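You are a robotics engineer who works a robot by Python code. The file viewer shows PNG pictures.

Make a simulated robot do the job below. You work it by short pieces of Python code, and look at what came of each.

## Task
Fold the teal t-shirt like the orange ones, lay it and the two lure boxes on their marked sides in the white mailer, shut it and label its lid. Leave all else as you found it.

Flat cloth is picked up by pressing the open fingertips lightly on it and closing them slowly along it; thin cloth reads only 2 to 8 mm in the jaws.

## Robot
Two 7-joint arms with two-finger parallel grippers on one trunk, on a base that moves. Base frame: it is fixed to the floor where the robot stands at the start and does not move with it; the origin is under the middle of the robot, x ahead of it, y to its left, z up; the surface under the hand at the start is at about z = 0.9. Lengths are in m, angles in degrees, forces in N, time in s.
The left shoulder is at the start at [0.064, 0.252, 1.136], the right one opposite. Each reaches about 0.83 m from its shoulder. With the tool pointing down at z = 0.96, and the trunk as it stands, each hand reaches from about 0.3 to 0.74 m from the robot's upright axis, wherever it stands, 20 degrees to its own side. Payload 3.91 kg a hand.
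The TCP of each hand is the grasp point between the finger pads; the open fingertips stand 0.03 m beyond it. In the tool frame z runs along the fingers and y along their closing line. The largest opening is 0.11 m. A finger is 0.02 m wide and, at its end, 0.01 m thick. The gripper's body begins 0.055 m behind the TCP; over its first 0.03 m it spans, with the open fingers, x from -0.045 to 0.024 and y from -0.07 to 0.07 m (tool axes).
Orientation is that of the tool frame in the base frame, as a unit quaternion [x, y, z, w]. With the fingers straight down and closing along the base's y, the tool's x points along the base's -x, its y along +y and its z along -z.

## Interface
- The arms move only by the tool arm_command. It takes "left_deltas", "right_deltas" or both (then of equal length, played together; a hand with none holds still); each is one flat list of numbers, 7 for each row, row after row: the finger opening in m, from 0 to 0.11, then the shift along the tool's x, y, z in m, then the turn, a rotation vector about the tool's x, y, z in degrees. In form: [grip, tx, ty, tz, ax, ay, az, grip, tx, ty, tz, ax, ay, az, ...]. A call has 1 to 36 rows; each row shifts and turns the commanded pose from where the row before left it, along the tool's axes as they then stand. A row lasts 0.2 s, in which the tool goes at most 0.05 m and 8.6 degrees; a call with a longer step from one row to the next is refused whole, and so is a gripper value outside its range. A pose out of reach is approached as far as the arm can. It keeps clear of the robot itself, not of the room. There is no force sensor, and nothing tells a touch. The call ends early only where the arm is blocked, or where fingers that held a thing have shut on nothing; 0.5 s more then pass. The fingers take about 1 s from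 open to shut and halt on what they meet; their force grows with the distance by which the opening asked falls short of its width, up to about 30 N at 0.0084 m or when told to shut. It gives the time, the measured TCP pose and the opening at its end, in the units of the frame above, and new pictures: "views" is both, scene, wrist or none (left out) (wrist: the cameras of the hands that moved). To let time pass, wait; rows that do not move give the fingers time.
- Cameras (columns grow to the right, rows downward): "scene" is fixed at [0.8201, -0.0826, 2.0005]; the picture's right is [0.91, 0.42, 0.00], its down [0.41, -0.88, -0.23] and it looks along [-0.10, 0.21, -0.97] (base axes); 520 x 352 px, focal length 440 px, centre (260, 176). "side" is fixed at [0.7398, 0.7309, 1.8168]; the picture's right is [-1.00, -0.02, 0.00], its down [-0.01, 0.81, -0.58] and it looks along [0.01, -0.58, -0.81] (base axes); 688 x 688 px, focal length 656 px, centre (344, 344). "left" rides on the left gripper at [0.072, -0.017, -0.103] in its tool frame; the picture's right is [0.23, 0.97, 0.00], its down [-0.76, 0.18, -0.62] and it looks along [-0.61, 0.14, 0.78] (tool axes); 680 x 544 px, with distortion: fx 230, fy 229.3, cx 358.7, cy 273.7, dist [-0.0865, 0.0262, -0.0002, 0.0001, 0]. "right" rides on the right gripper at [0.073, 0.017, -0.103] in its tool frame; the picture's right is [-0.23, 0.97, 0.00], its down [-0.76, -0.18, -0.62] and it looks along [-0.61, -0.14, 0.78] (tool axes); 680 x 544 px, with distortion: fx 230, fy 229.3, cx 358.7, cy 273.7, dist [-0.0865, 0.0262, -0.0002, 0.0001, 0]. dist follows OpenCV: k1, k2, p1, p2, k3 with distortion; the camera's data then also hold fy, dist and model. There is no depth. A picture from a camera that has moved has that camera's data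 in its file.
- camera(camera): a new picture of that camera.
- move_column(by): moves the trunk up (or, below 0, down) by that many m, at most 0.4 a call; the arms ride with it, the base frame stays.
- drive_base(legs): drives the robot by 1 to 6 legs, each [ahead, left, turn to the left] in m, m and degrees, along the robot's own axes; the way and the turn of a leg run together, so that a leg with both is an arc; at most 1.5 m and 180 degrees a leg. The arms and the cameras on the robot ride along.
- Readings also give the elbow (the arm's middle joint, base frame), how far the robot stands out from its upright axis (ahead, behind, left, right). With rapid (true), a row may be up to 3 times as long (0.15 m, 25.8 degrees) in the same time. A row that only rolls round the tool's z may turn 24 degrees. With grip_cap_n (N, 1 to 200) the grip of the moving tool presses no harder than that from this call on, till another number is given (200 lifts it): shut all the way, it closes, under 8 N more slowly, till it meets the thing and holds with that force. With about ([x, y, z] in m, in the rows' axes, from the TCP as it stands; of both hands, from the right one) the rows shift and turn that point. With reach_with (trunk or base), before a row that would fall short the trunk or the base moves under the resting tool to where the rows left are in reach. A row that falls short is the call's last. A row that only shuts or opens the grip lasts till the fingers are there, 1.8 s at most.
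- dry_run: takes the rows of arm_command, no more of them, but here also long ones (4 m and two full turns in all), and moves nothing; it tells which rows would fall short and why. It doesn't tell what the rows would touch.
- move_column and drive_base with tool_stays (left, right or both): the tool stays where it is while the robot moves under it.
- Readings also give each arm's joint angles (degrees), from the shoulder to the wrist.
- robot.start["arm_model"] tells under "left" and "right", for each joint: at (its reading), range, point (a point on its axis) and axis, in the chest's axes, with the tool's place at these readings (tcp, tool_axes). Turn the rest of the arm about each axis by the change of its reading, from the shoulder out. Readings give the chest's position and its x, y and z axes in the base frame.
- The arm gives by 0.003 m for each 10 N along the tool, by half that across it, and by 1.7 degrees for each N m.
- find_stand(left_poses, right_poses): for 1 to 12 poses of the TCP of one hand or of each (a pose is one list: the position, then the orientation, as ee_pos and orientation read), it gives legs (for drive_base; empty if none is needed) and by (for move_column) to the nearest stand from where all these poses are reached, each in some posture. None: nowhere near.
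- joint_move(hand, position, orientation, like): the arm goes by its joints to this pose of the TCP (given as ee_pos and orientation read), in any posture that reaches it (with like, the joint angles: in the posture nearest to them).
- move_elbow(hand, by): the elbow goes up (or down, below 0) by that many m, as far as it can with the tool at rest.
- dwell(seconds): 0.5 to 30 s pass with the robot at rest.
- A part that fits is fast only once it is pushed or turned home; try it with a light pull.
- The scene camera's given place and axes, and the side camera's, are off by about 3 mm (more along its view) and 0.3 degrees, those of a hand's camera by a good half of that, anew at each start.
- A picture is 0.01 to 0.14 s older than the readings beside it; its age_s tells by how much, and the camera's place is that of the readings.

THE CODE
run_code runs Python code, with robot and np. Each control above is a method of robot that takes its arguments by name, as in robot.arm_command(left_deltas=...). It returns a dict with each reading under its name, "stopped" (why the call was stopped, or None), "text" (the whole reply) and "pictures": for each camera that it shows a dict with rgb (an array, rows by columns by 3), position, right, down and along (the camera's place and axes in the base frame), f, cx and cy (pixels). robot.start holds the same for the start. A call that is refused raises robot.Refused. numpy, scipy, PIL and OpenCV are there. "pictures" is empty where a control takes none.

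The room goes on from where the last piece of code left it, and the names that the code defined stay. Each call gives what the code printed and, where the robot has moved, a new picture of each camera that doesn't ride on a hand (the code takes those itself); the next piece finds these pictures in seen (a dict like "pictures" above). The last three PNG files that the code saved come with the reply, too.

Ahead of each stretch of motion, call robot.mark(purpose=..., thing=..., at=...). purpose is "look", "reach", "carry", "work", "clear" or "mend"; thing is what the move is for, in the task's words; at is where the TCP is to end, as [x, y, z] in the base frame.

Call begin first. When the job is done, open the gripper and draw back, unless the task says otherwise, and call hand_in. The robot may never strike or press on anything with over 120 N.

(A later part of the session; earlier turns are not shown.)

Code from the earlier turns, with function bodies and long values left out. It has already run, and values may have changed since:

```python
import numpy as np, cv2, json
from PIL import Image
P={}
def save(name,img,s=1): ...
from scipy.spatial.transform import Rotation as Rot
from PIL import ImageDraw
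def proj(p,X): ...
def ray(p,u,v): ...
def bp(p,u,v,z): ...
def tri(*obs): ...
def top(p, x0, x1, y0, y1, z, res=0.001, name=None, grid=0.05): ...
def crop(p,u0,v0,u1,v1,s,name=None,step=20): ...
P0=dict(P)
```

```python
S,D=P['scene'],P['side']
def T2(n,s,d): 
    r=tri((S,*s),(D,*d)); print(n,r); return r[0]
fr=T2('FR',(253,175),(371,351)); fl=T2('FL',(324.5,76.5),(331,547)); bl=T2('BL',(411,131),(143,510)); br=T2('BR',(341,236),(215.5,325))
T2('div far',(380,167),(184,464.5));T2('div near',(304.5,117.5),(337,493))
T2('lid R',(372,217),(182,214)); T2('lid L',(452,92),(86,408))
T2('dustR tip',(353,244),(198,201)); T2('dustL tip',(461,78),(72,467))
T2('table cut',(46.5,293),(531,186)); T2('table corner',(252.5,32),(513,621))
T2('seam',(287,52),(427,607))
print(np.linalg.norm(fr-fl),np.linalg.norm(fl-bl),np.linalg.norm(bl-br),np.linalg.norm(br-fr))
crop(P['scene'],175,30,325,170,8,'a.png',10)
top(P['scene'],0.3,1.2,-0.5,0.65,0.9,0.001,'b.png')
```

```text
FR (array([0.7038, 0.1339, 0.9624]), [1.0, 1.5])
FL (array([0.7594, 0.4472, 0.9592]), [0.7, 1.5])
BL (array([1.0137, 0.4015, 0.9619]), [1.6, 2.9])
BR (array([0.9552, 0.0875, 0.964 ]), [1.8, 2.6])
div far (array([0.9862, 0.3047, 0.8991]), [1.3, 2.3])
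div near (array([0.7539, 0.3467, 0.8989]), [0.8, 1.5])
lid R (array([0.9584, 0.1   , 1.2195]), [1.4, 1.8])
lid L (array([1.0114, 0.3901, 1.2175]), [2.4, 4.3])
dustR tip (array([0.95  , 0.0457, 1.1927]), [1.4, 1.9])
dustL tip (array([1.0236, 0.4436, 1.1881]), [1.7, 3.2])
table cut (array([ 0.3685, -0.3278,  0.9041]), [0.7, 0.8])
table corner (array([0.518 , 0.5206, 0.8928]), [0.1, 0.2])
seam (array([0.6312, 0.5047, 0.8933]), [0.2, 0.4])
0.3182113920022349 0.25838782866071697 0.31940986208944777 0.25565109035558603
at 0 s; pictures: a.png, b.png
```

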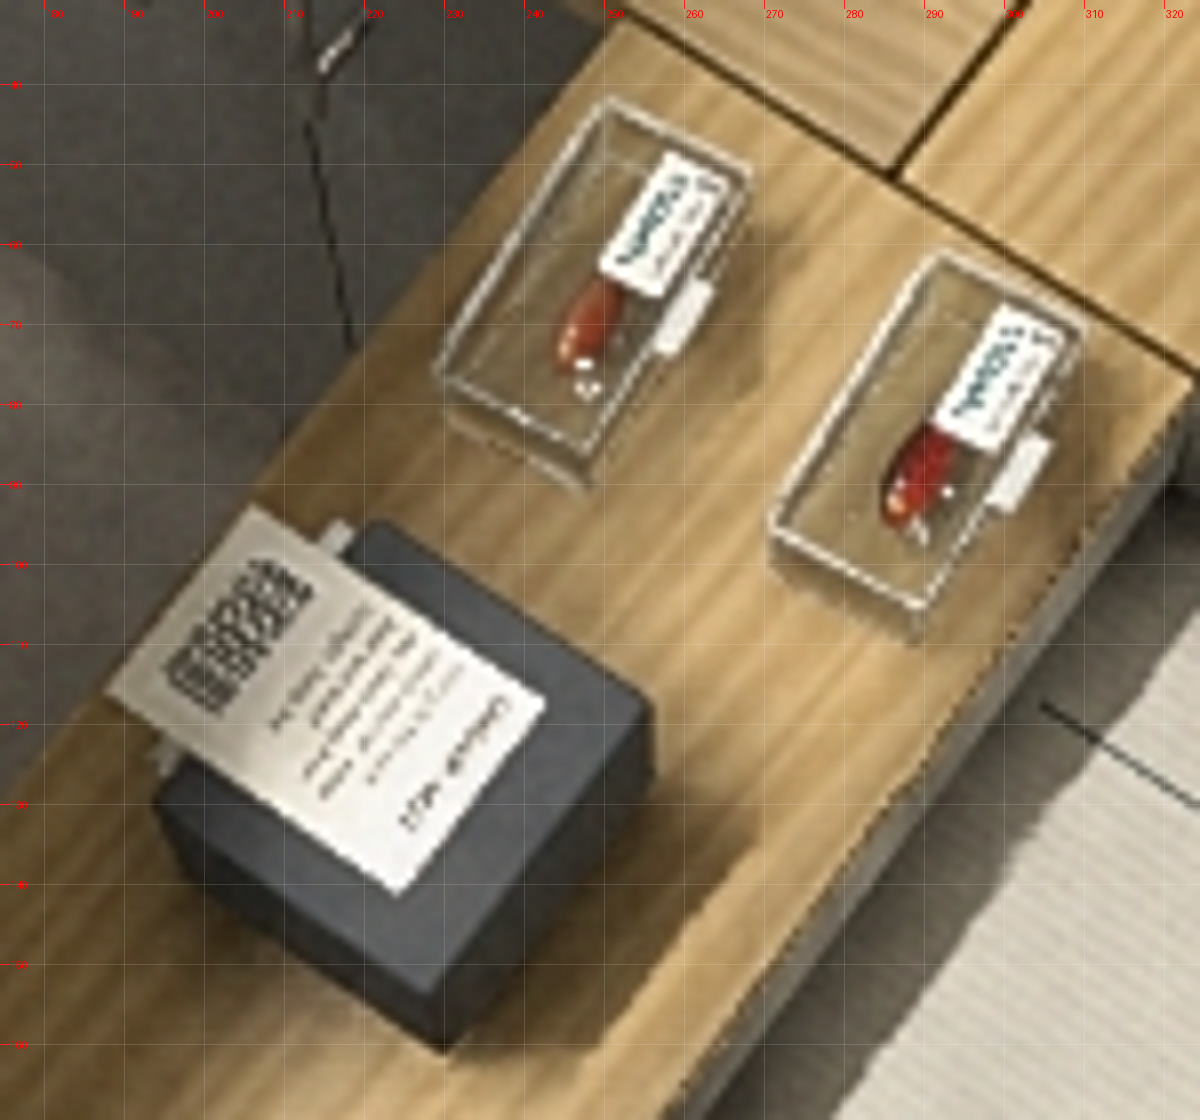

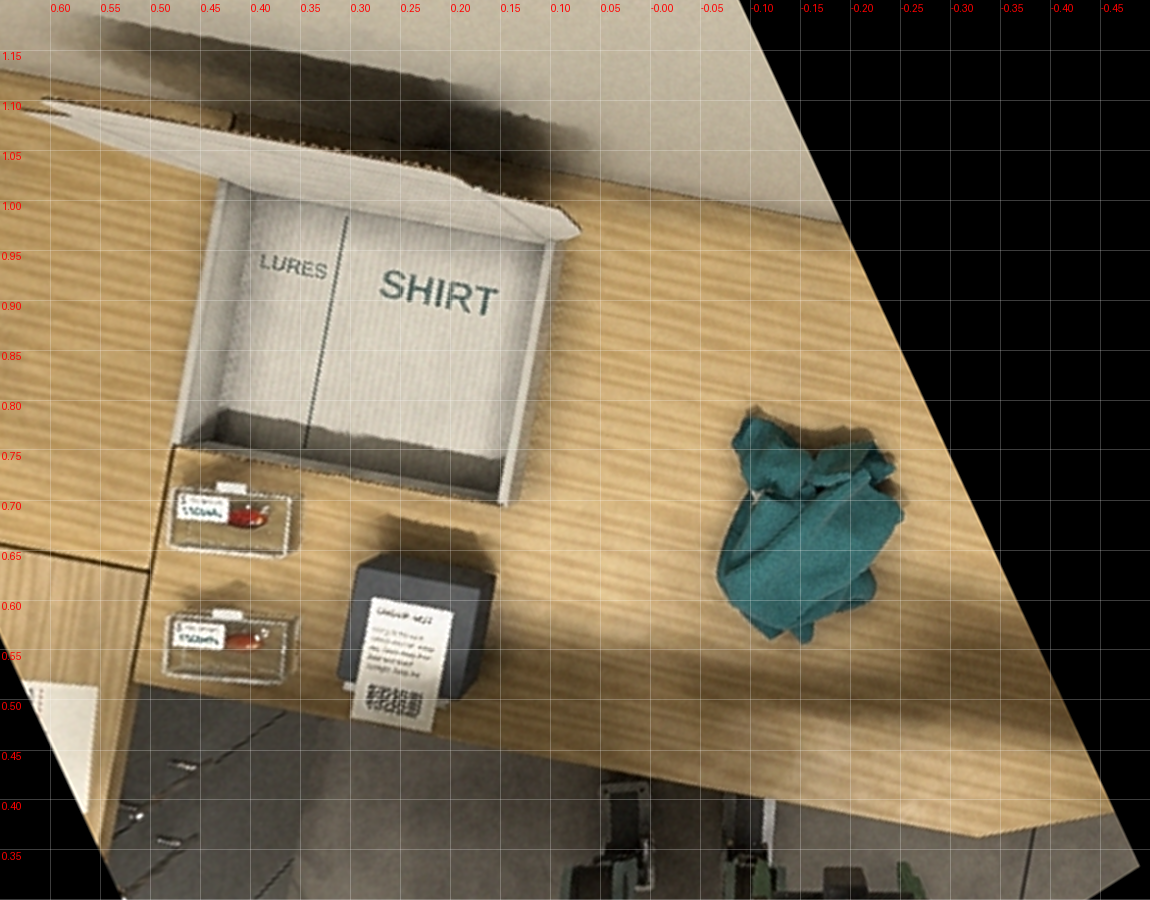

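```python
TH=np.radians(-10.0)
RW=Rot.from_euler('z',TH).as_matrix()   # table frame -> base frame
def W2B(X): return np.array(X,float)@RW.T
def B2W(X): return np.array(X,float)@RW
def camW(p):
    q=dict(p)
    for k in('position','right','down','along'): q[k]=B2W(p[k])
    return q
def cam(c): return camW(robot.camera(camera=c)['pictures'][c])
S,D=camW(P0['scene']),camW(P0['side']); L0,R0=camW(P0['left']),camW(P0['right'])
S0,D0=S,D
print('feet',bp(D,563,456,0.02),bp(D,577,555,0.02))
print('knee',tri((S,88,131),(D,618,409)))
print('orange top corner',tri((D,457,72),(R0,98,321)),tri((D,451,116),(R0,193,316)))
for n,s,d in [('lab far R',(224,141),(436,371)),('lab near R',(187.5,116),(511,384)),('lab near L',(206,92.5),(509,427.5)),('lab far L',(242.7,117.5),(430,414.5)),
  ('prn far R',(228.5,153),(420.5,358.5)),('prn far L',(256,118),(411,423)),('prn near L',(221,94.5),(485,436)),('prn near R',(193.5,129.5),(490,370)),
  ('l1 a',(271,95),(409,488)),('l1 b',(289.5,105),(369,484)),('l1 c',(310,70),(362,564)),('l1 d',(291.5,61),(406,568)),
  ('l2 a',(229,76),(496,491)),('l2 b',(247.5,86),(455.5,488)),('l2 c',(268,51),(456,569)),('l2 d',(250.5,42),(500,572))]:
    print(n,tri((S,*s),(D,*d)))
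top(D,0.5,0.9,-0.65,-0.3,0.975,0.0005,'a.png')
top(D,0.35,1.05,-0.65,0.65,0.9,0.001,'b.png')
```

```text
feet [ 0.12078907 -0.12961443  0.02      ] [0.08359407 0.16543813 0.02      ]
knee (array([0.1802, 0.1279, 0.7389]), [10.7, 16.9])
orange top corner (array([ 0.6089, -0.548 ,  0.9557]), [2.0, 3.8]) (array([ 0.605 , -0.3754,  0.956 ]), [3.7, 5.3])
lab far R (array([0.5648, 0.2809, 0.9752]), [1.0, 1.6])
lab near R (array([0.4514, 0.2819, 0.9735]), [0.7, 1.1])
lab near L (array([0.4516, 0.3581, 0.9744]), [0.5, 0.9])
lab far L (array([0.5657, 0.3572, 0.9726]), [0.7, 1.2])
prn far R (array([0.5913, 0.2625, 0.9752]), [0.9, 1.4])
prn far L (array([0.5921, 0.3755, 0.9703]), [0.4, 0.6])
prn near L (array([0.4844, 0.3764, 0.9706]), [0.5, 0.8])
prn near R (array([0.4843, 0.2623, 0.9731]), [0.6, 1.0])
l1 a (array([0.5804, 0.4605, 0.9351]), [0.5, 0.9])
l1 b (array([0.6364, 0.4652, 0.9354]), [0.9, 1.7])
l1 c (array([0.6261, 0.5785, 0.9342]), [1.1, 2.2])
l1 d (array([0.5694, 0.5725, 0.9324]), [0.5, 0.9])
l2 a (array([0.4587, 0.4416, 0.9347]), [0.3, 0.5])
l2 b (array([0.515 , 0.447 , 0.9329]), [0.5, 0.9])
l2 c (array([0.5027, 0.561 , 0.9326]), [0.9, 1.8])
l2 d (array([0.4474, 0.555 , 0.9341]), [0.1, 0.1])
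at 0 s; pictures: a.png, b.png
```

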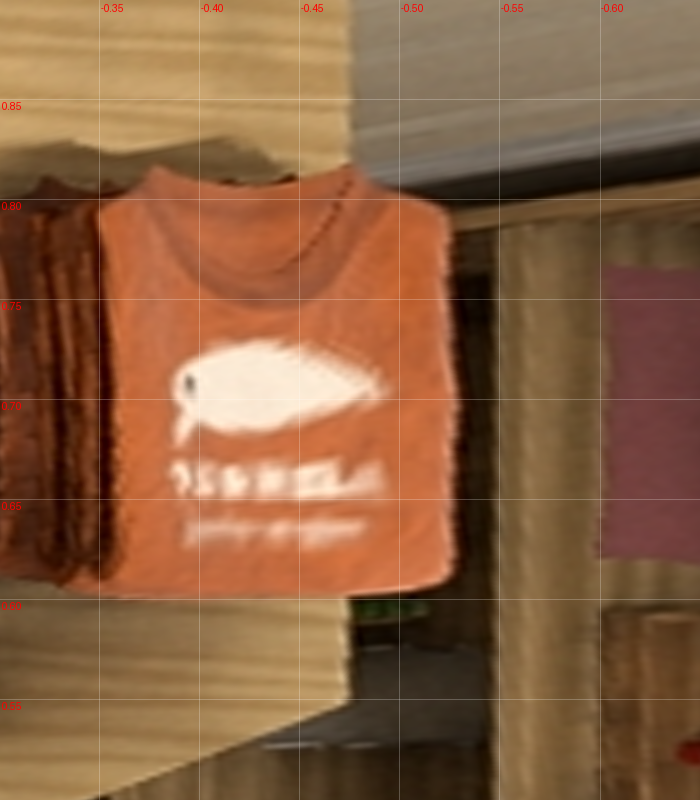

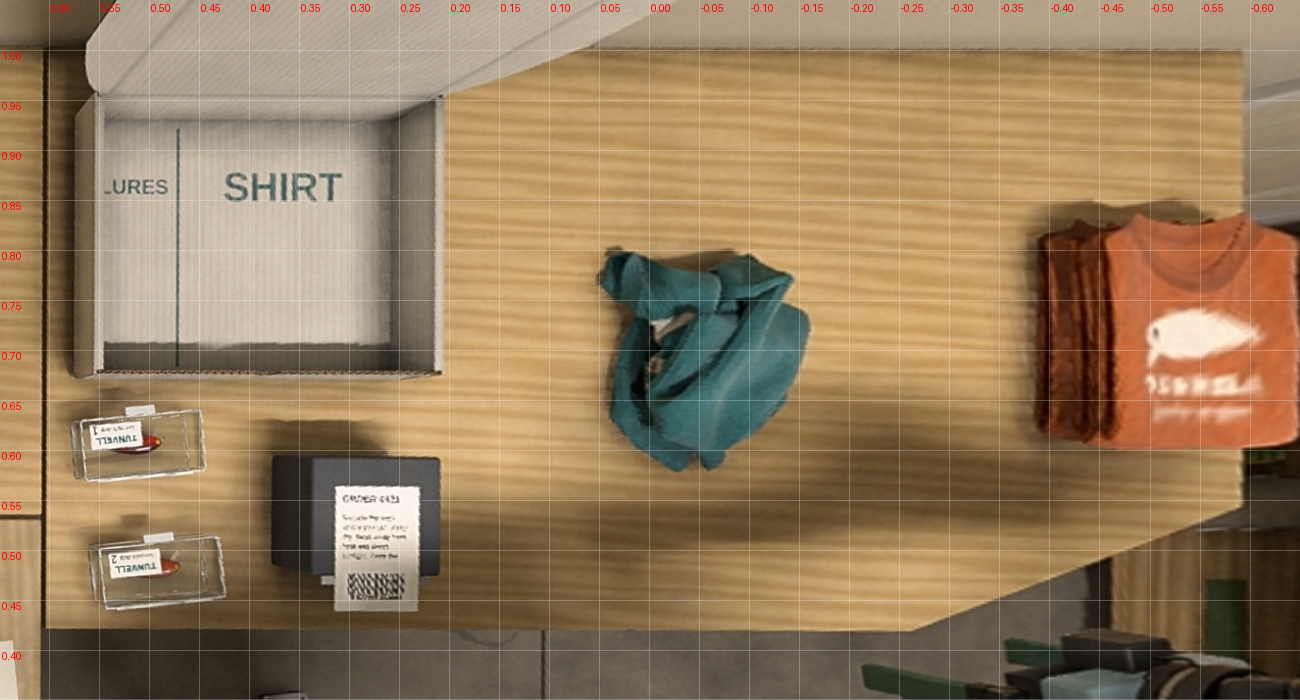

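```python
from scipy.spatial.transform import Slerp
from scipy.interpolate import PchipInterpolator
RD=np.diag([-1.,1,-1])
def ori(yaw=0,pitch=0,roll=0,spin=0):
    # table frame. pitch>0: fingers tilt to the heading 'yaw'; roll>0: fingers tilt to the left; spin about tool z (ccw from above)
    return Rot.from_euler('z',yaw,degrees=True).as_matrix()@Rot.from_euler('y',-pitch,degrees=True).as_matrix()@Rot.from_euler('x',roll,degrees=True).as_matrix()@Rot.from_euler('z',spin,degrees=True).as_matrix()@RD
ST={'r':robot.start}
GR={'left':0.11,'right':0.11}
def upd(r):
    if 'left_ee_pos' in r: ST['r']=r
    return r
def pose(h):
    r=ST['r']; return B2W(r[h+'_ee_pos']), RW.T@Rot.from_quat(r[h+'_orientation']).as_matrix()
def status():
    r=ST['r']
    for h in('left','right'):
        p,R=pose(h); print(h,p.round(4),'z',R[:,2].round(2),'y',R[:,1].round(2),'grip',r[h+'_gripper_width'],'q',r[h+'_joint angles'],'elb',B2W(r[h+'_elbow']).round(2))
    b=r['robot x, y, heading']; print('t',r['time_s'],'base',B2W([b[0],b[1],0]).round(3)[:2],round(b[2]+10,1),'chest',B2W(r['chest position']).round(3),r['trunk travel left (down, up)'],'stopped:',r['stopped'])
def mark(purpose,thing,at): robot.mark(purpose=purpose,thing=thing,at=[float(v) for v in W2B(at)])
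def rows_from(p0,R0,seq):
    out=[];p,R=p0,R0
    for (q,Q,g) in seq:
        t=R.T@(q-p); a=Rot.from_matrix(R.T@Q).as_rotvec(degrees=True)
        out+=[float(np.clip(g,0,0.11)),*map(float,t),*map(float,a)]; p,R=q,Q
    return out
def path(h,wps,v=0.04,w=7.5,start=None,g0=None):
    # wps: list of (pos,R or None,grip or None); returns f(s), knot times in rows
    p,R=start if start else pose(h); g=GR[h] if g0 is None else g0
    Ps,Rs,Gs,ts=[p],[R],[g],[0.]
    for wp in wps:
        q=np.array(wp[0],float) if wp[0] is not None else Ps[-1]
        Q=wp[1] if len(wp)>1 and wp[1] is not None else Rs[-1]
        gg=wp[2] if len(wp)>2 and wp[2] is not None else Gs[-1]
        vv=wp[3] if len(wp)>3 else v
        dt=max(np.linalg.norm(q-Ps[-1])/vv,np.degrees(Rot.from_matrix(Rs[-1].T@Q).magnitude())/w,0.3)
        Ps.append(q);Rs.append(Q);Gs.append(gg);ts.append(ts[-1]+dt)
    return np.array(Ps),Rs,np.array(Gs),np.array(ts)
def sample(Ps,Rs,Gs,ts,n):
    s=np.linspace(0,ts[-1],n+1)[1:]; s[-1]=ts[-1]
    f=PchipInterpolator(ts,Ps) if len(ts)>2 else (lambda s:Ps[0]+np.outer(s/ts[-1],Ps[1]-Ps[0]))
    Q=Slerp(ts,Rot.from_matrix(np.array(Rs)))(s).as_matrix()
    return list(zip(f(s),Q,np.interp(s,ts,Gs)))
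def plan(left=None,right=None,v=0.04,w=7.5):
    pp={h:path(h,x,v,w) for h,x in(('left',left),('right',right)) if x}
    if len(pp)==2 and len(left)==len(right):
        ts=np.r_[0,np.cumsum(np.maximum(np.diff(pp['left'][3]),np.diff(pp['right'][3])))]
        pp={h:(*x[:3],ts) for h,x in pp.items()}
    n=max(1,int(np.ceil(max(x[3][-1] for x in pp.values()))))
    while True:
        seq={h:sample(*x,n) for h,x in pp.items()}
        rows={h:np.array(rows_from(*pose(h),s)).reshape(-1,7) for h,s in seq.items()}
        if all(np.linalg.norm(r[:,1:4],axis=1).max()<0.0495 and np.linalg.norm(r[:,4:],axis=1).max()<8.5 for r in rows.values()): return rows
        n+=1
def dry(left=None,right=None,v=0.04,w=7.5):
    rows=plan(left,right,v,w)
    n=len(next(iter(rows.values())))
    if n>36: rows=plan_coarse(left,right)
    r=robot.dry_run(**{h+'_deltas':x.ravel().tolist() for h,x in rows.items()}); print(n,'rows:',r['text']); return r
def plan_coarse(left,right):
    pp={h:path(h,x) for h,x in(('left',left),('right',right)) if x}
    if len(pp)==2 and len(left)==len(right):
        ts=np.r_[0,np.cumsum(np.maximum(np.diff(pp['left'][3]),np.diff(pp['right'][3])))]
        pp={h:(*x[:3],ts) for h,x in pp.items()}
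    return {h:np.array(rows_from(*pose(h),sample(*x,36))).reshape(-1,7) for h,x in pp.items()}
def play(rows,**kw):
    n=len(next(iter(rows.values())))
    for i in range(0,n,36):
        r=upd(robot.arm_command(**{h+'_deltas':x[i:i+36].ravel().tolist() for h,x in rows.items()},**kw))
        for h,x in rows.items(): GR[h]=float(x[i:i+36][-1,0])
        if r['stopped']: print('STOPPED',r['stopped'],r['text'][:600]); return r
    return r
def go(left=None,right=None,v=0.04,w=7.5,**kw):
    r=play(plan(left,right,v,w),**kw)
    for h,x in(('left',left),('right',right)):
        if x and x[-1][0] is not None:
            e=np.linalg.norm(pose(h)[0]-np.array(x[-1][0]))
            if e>0.004: print('OFF',h,round(e,4),r['text'][-300:])
    return r
def grip(left=None,right=None,n=1,**kw):
    rows={}
    for h,g in(('left',left),('right',right)):
        if g is not None:
            x=np.zeros((n,7)); x[:,0]=np.linspace(GR[h],g,n+1)[1:]; rows[h]=x
    return play(rows,**kw)
def look(names=('scene','side','left','right')):
    global S,D,L,R_
    C={c:cam(c) for c in names}
    S=C.get('scene',S);D=C.get('side',D)
    if 'left' in C: L=C['left']
    if 'right' in C: R_=C['right']
    return C
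def drive_to(u,w,hd=0,**kw):
    b=ST['r']['robot x, y, heading']; tgt=W2B([u,w,0])[:2]; d=tgt-np.array(b[:2]); turn=(hd-10)-b[2]
    a=np.radians(b[2]+turn/2); v=[d[0]*np.cos(a)+d[1]*np.sin(a),-d[0]*np.sin(a)+d[1]*np.cos(a)]
    return upd(robot.drive_base(legs=[[float(v[0]),float(v[1]),float(turn)]],**kw))
mark('reach','teal t-shirt',[0.58,-0.22,1.08])
r=drive_to(0.19,-0.05); status()
look()
save('a.png',L['rgb'][::-1,::-1],1.8); save('b.png',R_['rgb'][::-1,::-1],1.8)
```

```text
left [0.5396 0.0554 1.094 ] z [-0.01 -0.01 -1.  ] y [-0.    1.   -0.01] grip 0.1101 q [129.1, 32.6, -74.1, 123.8, 111.9, -101.9, 95.3] elb [0.54 0.36 1.21]
right [ 0.5837 -0.2187  1.0792] z [-0.01 -0.   -1.  ] y [-0.  1. -0.] grip 0.1101 q [134.7, 43.5, -85.4, 120.8, -69.8, 97.8, -101.1] elb [ 0.5  -0.51  1.22]
t 1.9 base [ 0.185 -0.05 ] -0.1 chest [ 0.233 -0.051  1.145] [-0.4, 0.115] stopped: None
at 2 s; pictures: scene, side, a.png, b.png
```

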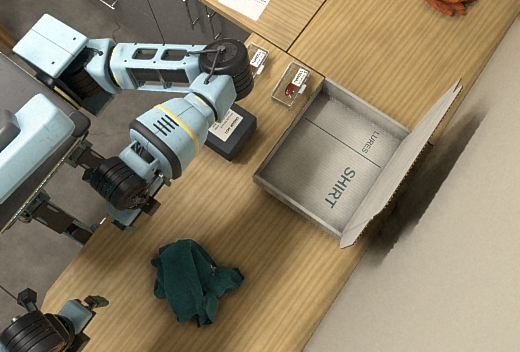

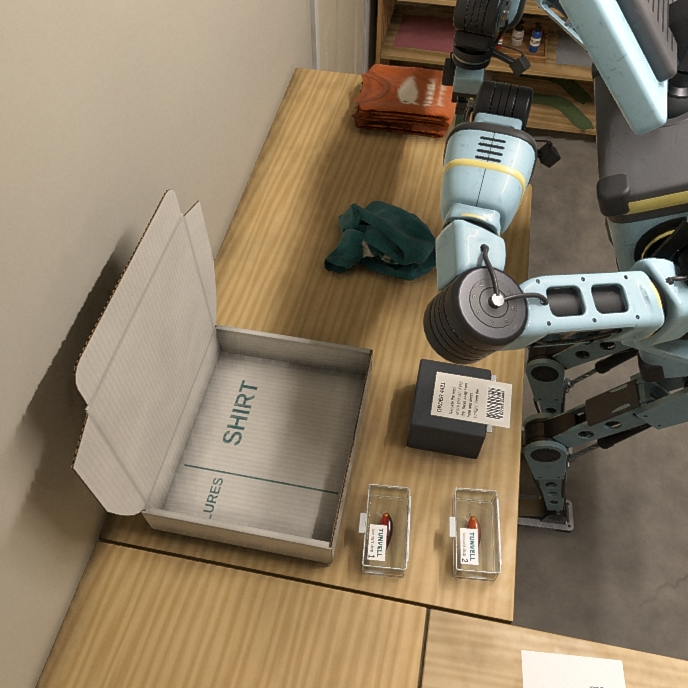

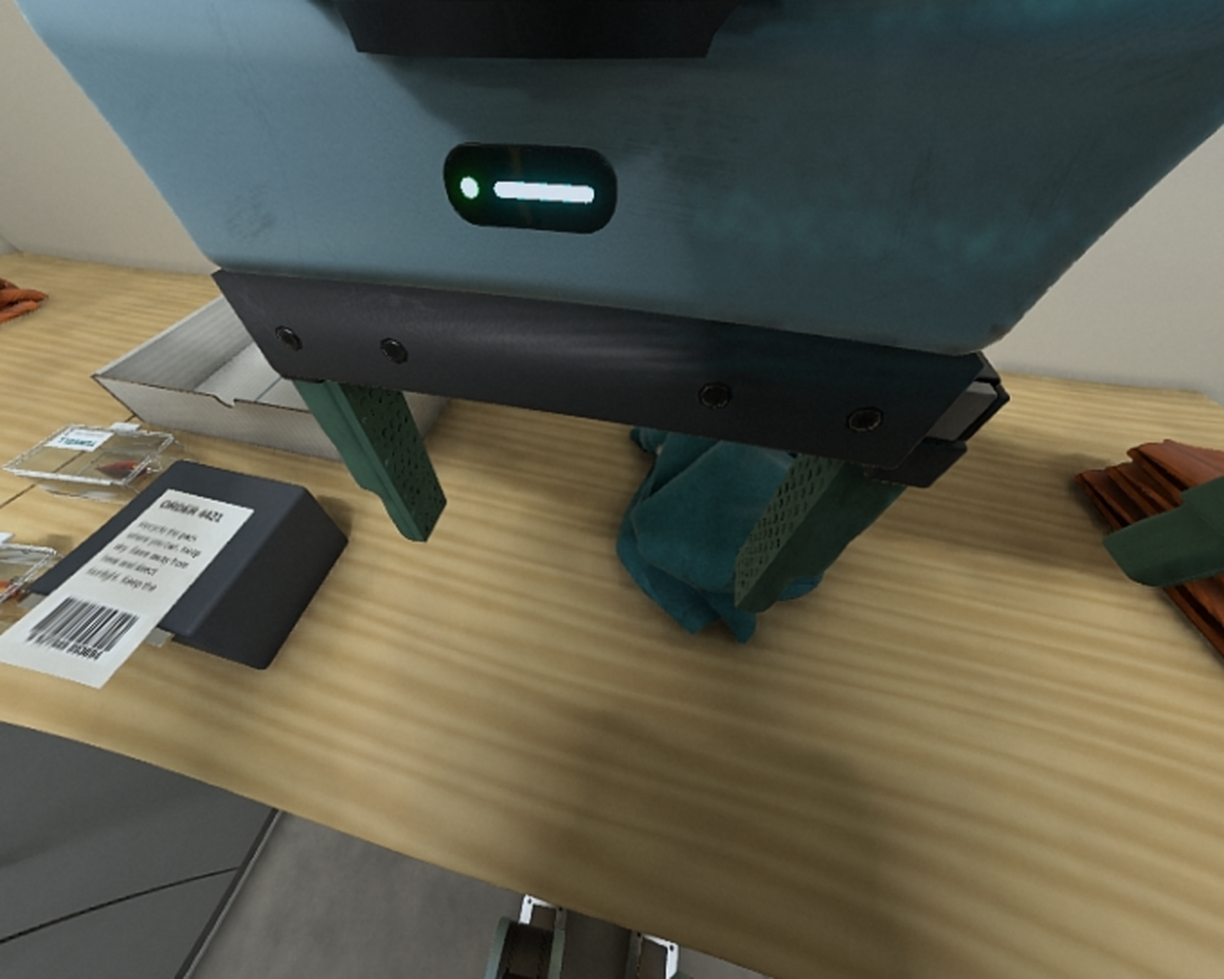

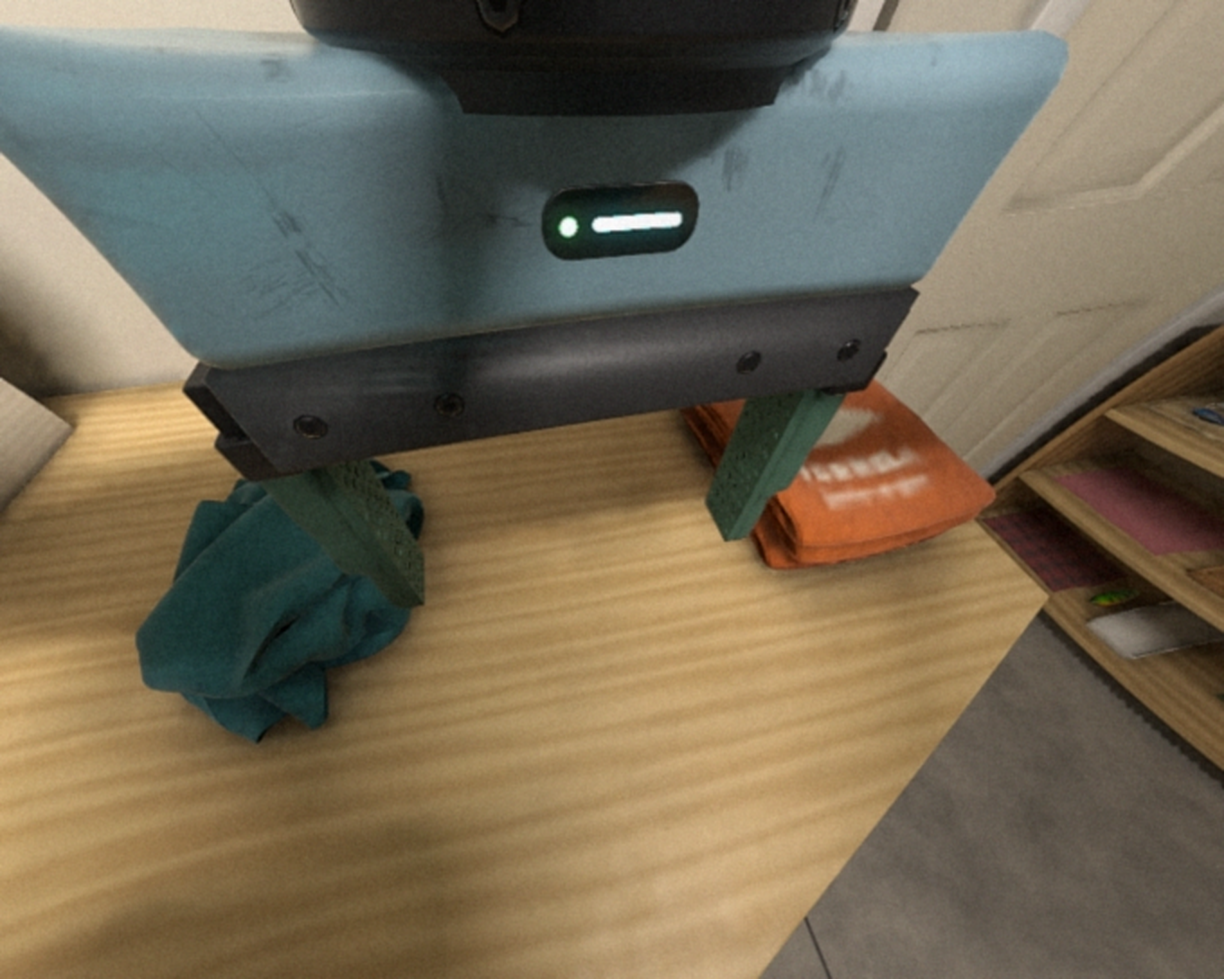

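```python
mark('reach','teal t-shirt',[0.77,0.02,1.05])
go(left=[([0.77,0.02,1.05],ori(0,10),0.08)]); status()
look()
def enh(p,g=0.6):
    q=dict(p); q['rgb']=(255*(p['rgb']/255.)**g).astype(np.uint8); return q
save('a.png',enh(L)['rgb'][:330][::-1,::-1],2.4)
top(enh(L),0.55,0.85,-0.2,0.1,0.94,0.0003,'b.png')
```

```text
left [0.7695 0.0205 1.0504] z [ 0.17  0.   -0.98] y [0. 1. 0.] grip 0.08 q [125.9, 18.4, -85.7, 80.6, 88.4, -93.8, 62.1] elb [0.57 0.28 1.19]
right [ 0.5835 -0.2186  1.0797] z [-0.01 -0.   -1.  ] y [-0.  1. -0.] grip 0.1101 q [134.8, 43.5, -85.4, 120.8, -69.8, 97.8, -101.0] elb [ 0.5  -0.51  1.22]
t 3.6 base [ 0.186 -0.05 ] -0.1 chest [ 0.233 -0.05   1.145] [-0.4, 0.115] stopped: None
at 4 s; pictures: scene, side, a.png, b.png
```

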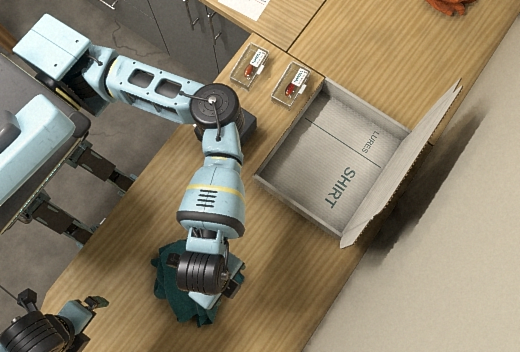

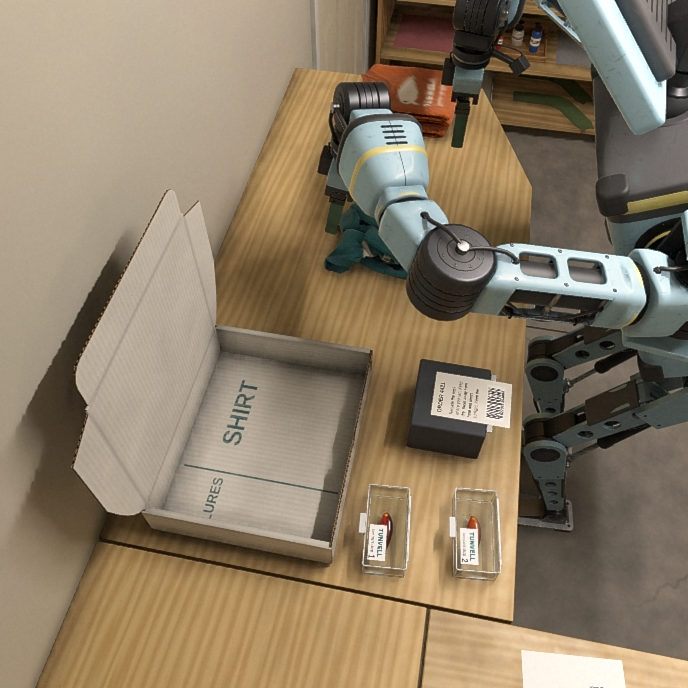

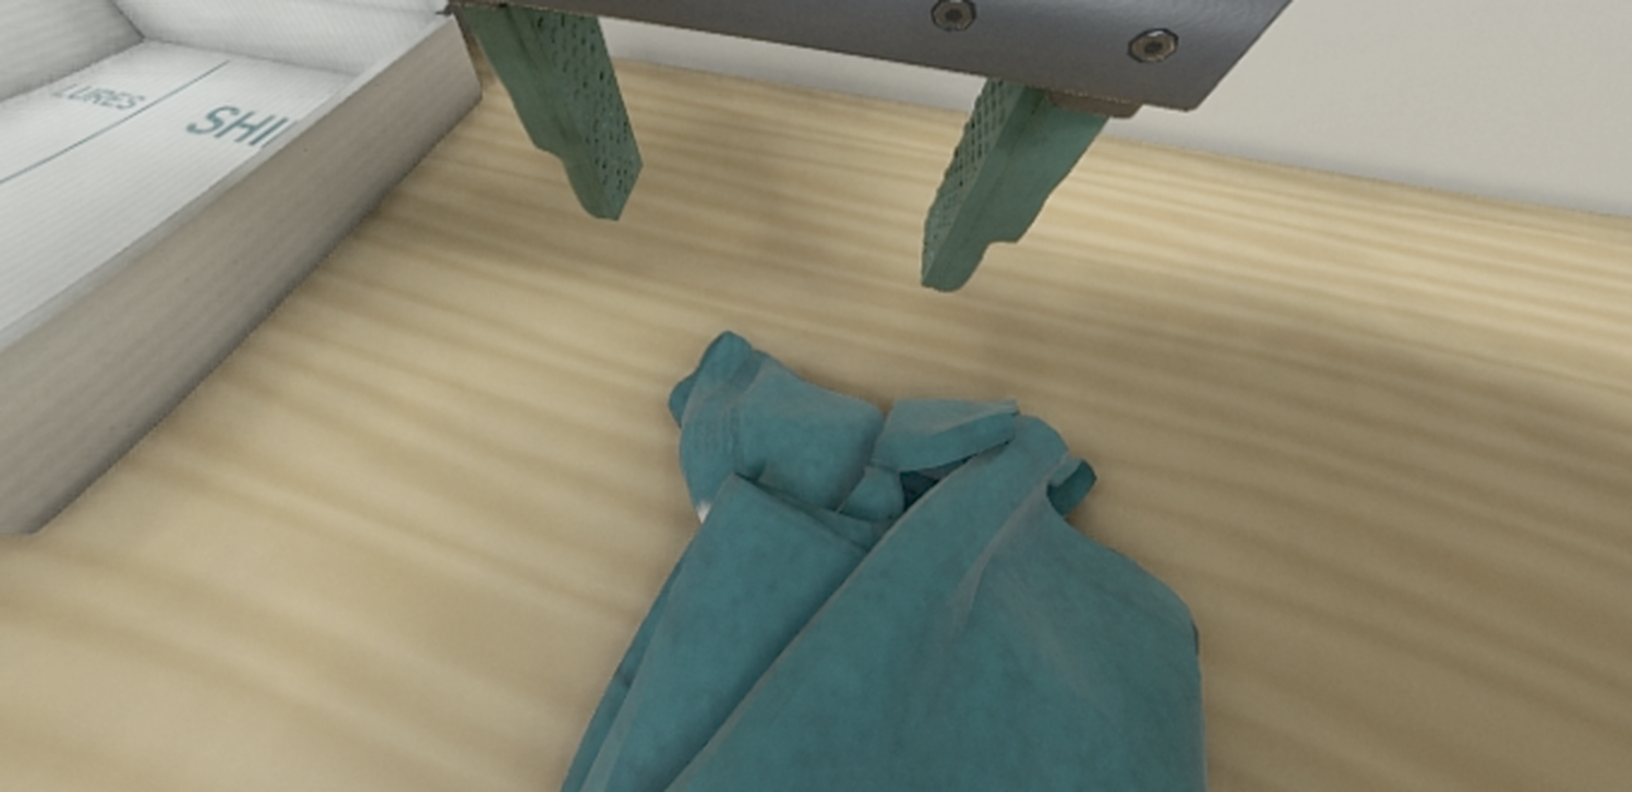

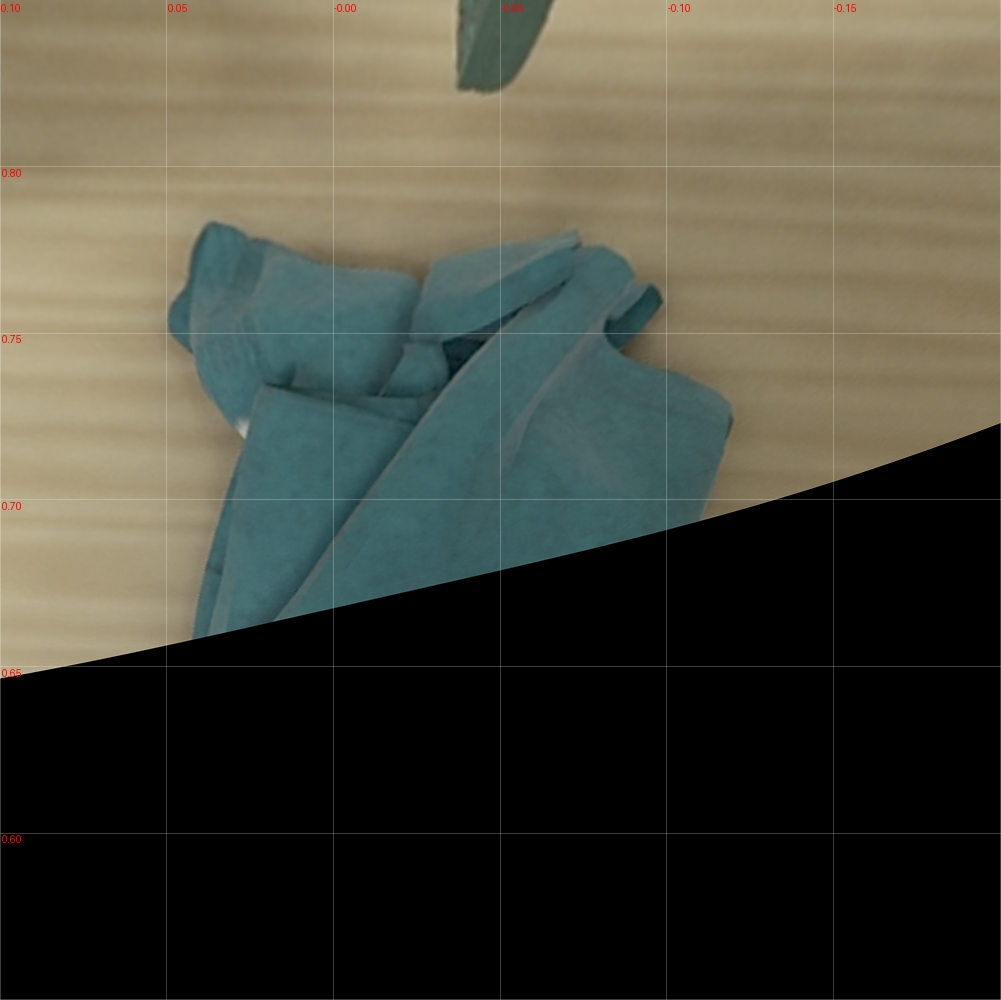

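```python
def stretch(p,u0,v0,u1,v1,s,name,flip=False,step=20,lo=2,hi=99):
    q=dict(p); im=p['rgb'].astype(float); sub=im[v0:v1,u0:u1]
    m=(sub[...,1]>sub[...,0]*1.15)&(sub[...,2]>sub[...,0]*1.1)
    g=im.mean(2); a,b=np.percentile(g[v0:v1,u0:u1][m],[lo,hi])
    q['rgb']=np.clip((im-a*0.7)/(b*1.15-a*0.7)*255,0,255).astype(np.uint8)
    I=crop(q,u0,v0,u1,v1,s,None,step)
    if flip: I=I.rotate(180)
    I.save(name)
L1=L
stretch(L,170,0,450,200,5,'a.png',True)
stretch(D0,315,190,450,290,10,'b.png')
stretch(R_,430,120,615,300,6,'c.png',True)
```

```text
at 4 s; pictures: a.png, b.png, c.png
```

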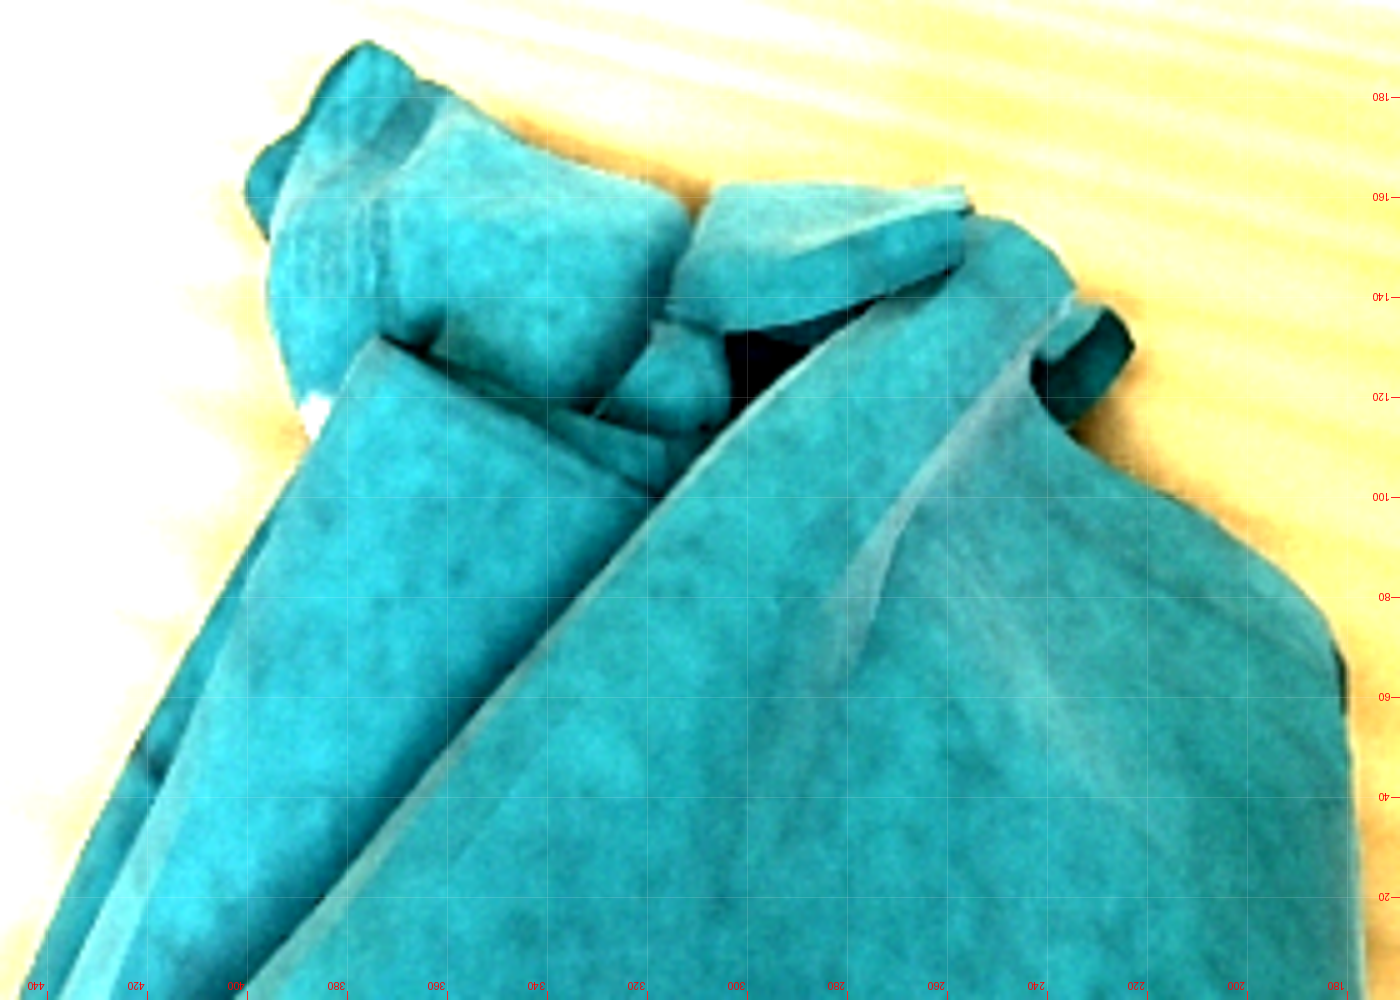

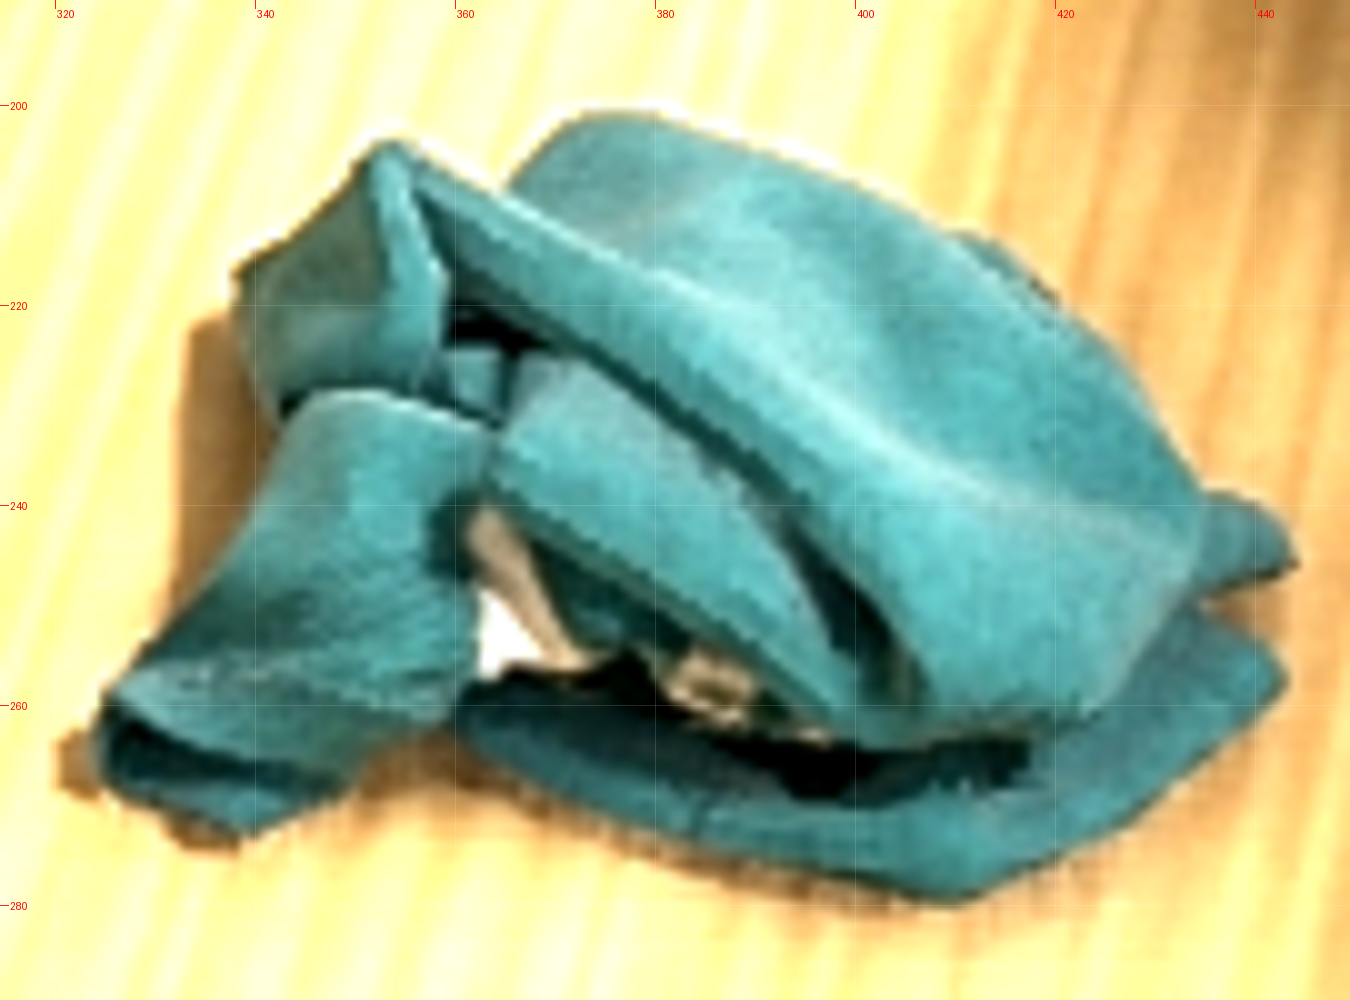

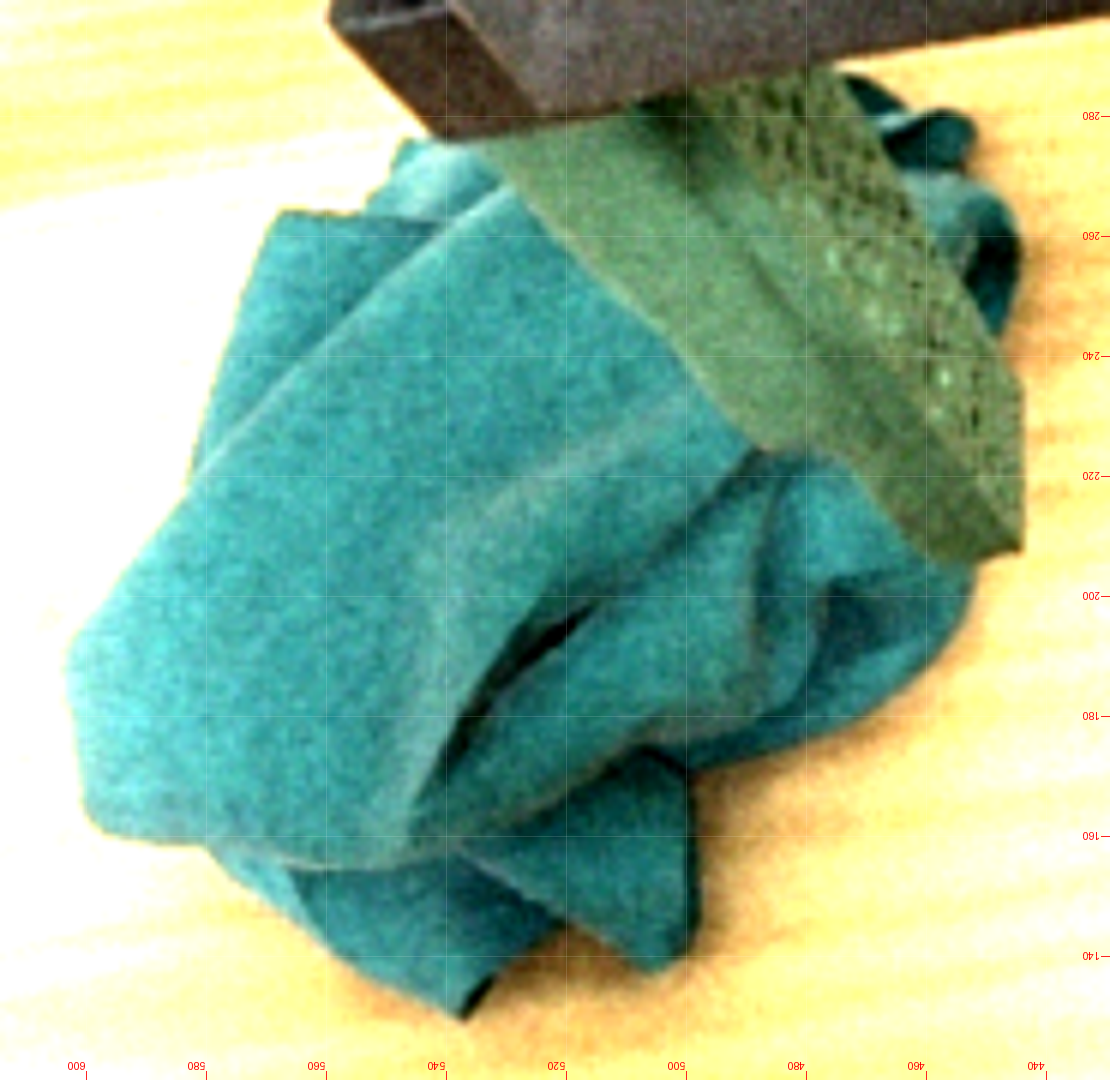

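```python
R1=R_
print('neck top',tri((L1,376,191),(D0,324,260),(S0,243.5,278)))
print('neck low',tri((L1,400,161),(D0,338,273),(S0,237,267.5)))
print('hump corner',tri((L1,314,158),(D0,347,229),(S0,216,295)))
print('hump near',tri((L1,330,118),(D0,363,232),(S0,206.5,280)))
print('sleeve tip',tri((L1,256,162),(D0,353,203),(S0,203,308)))
print('top layer corner',tri((L1,373,132),(D0,363,238),(S0,212,271),(R1,568,264)))
print('seam',tri((L1,419,45),(D0,384,272)))
print('near corner1',tri((R1,537,130),(D0,443,258),(S0,158.5,248)))
print('near corner2',tri((R1,505,137),(D0,444,245),(S0,150,261)))
print('top near corner',tri((R1,599,162),(D0,424,261),(S0,179,240)))
print('top near corner b',tri((R1,550,156),(D0,435,240),(S0,161,254)))
print('bend',bp(D0,410,279,0.905))
top(enh(R1),0.5,0.8,-0.2,0.1,0.91,0.0003,'a.png')
top(enh(S0),0.52,0.85,-0.2,0.1,0.93,0.0003,'b.png')
```

```text
neck top (array([0.7915, 0.0406, 0.9224]), [1.4, 1.7, 1.5])
neck low (array([0.7627, 0.0543, 0.908 ]), [1.4, 1.6, 1.4])
hump corner (array([ 0.7618, -0.0237,  0.946 ]), [2.7, 1.2, 1.8])
hump near (array([ 0.727 , -0.0108,  0.9574]), [2.9, 2.5, 2.3])
sleeve tip (array([ 0.7576, -0.0593,  0.98  ]), [5.3, 1.3, 2.4])
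top layer corner (array([0.7247, 0.0156, 0.9662]), [6.2, 1.3, 1.9, 1.8])
seam (array([0.6802, 0.0397, 0.9112]), [3.9, 1.1])
near corner1 (array([ 0.5765, -0.0205,  0.9062]), [0.7, 1.4, 0.9])
near corner2 (array([ 0.5778, -0.0555,  0.906 ]), [2.0, 1.5, 0.8])
top near corner (array([0.6116, 0.026 , 0.9409]), [0.6, 0.7, 0.5])
top near corner b (array([ 0.5965, -0.026 ,  0.9428]), [2.4, 1.5, 0.4])
bend [0.63326588 0.04227311 0.905     ]
at 4 s; pictures: a.png, b.png
```

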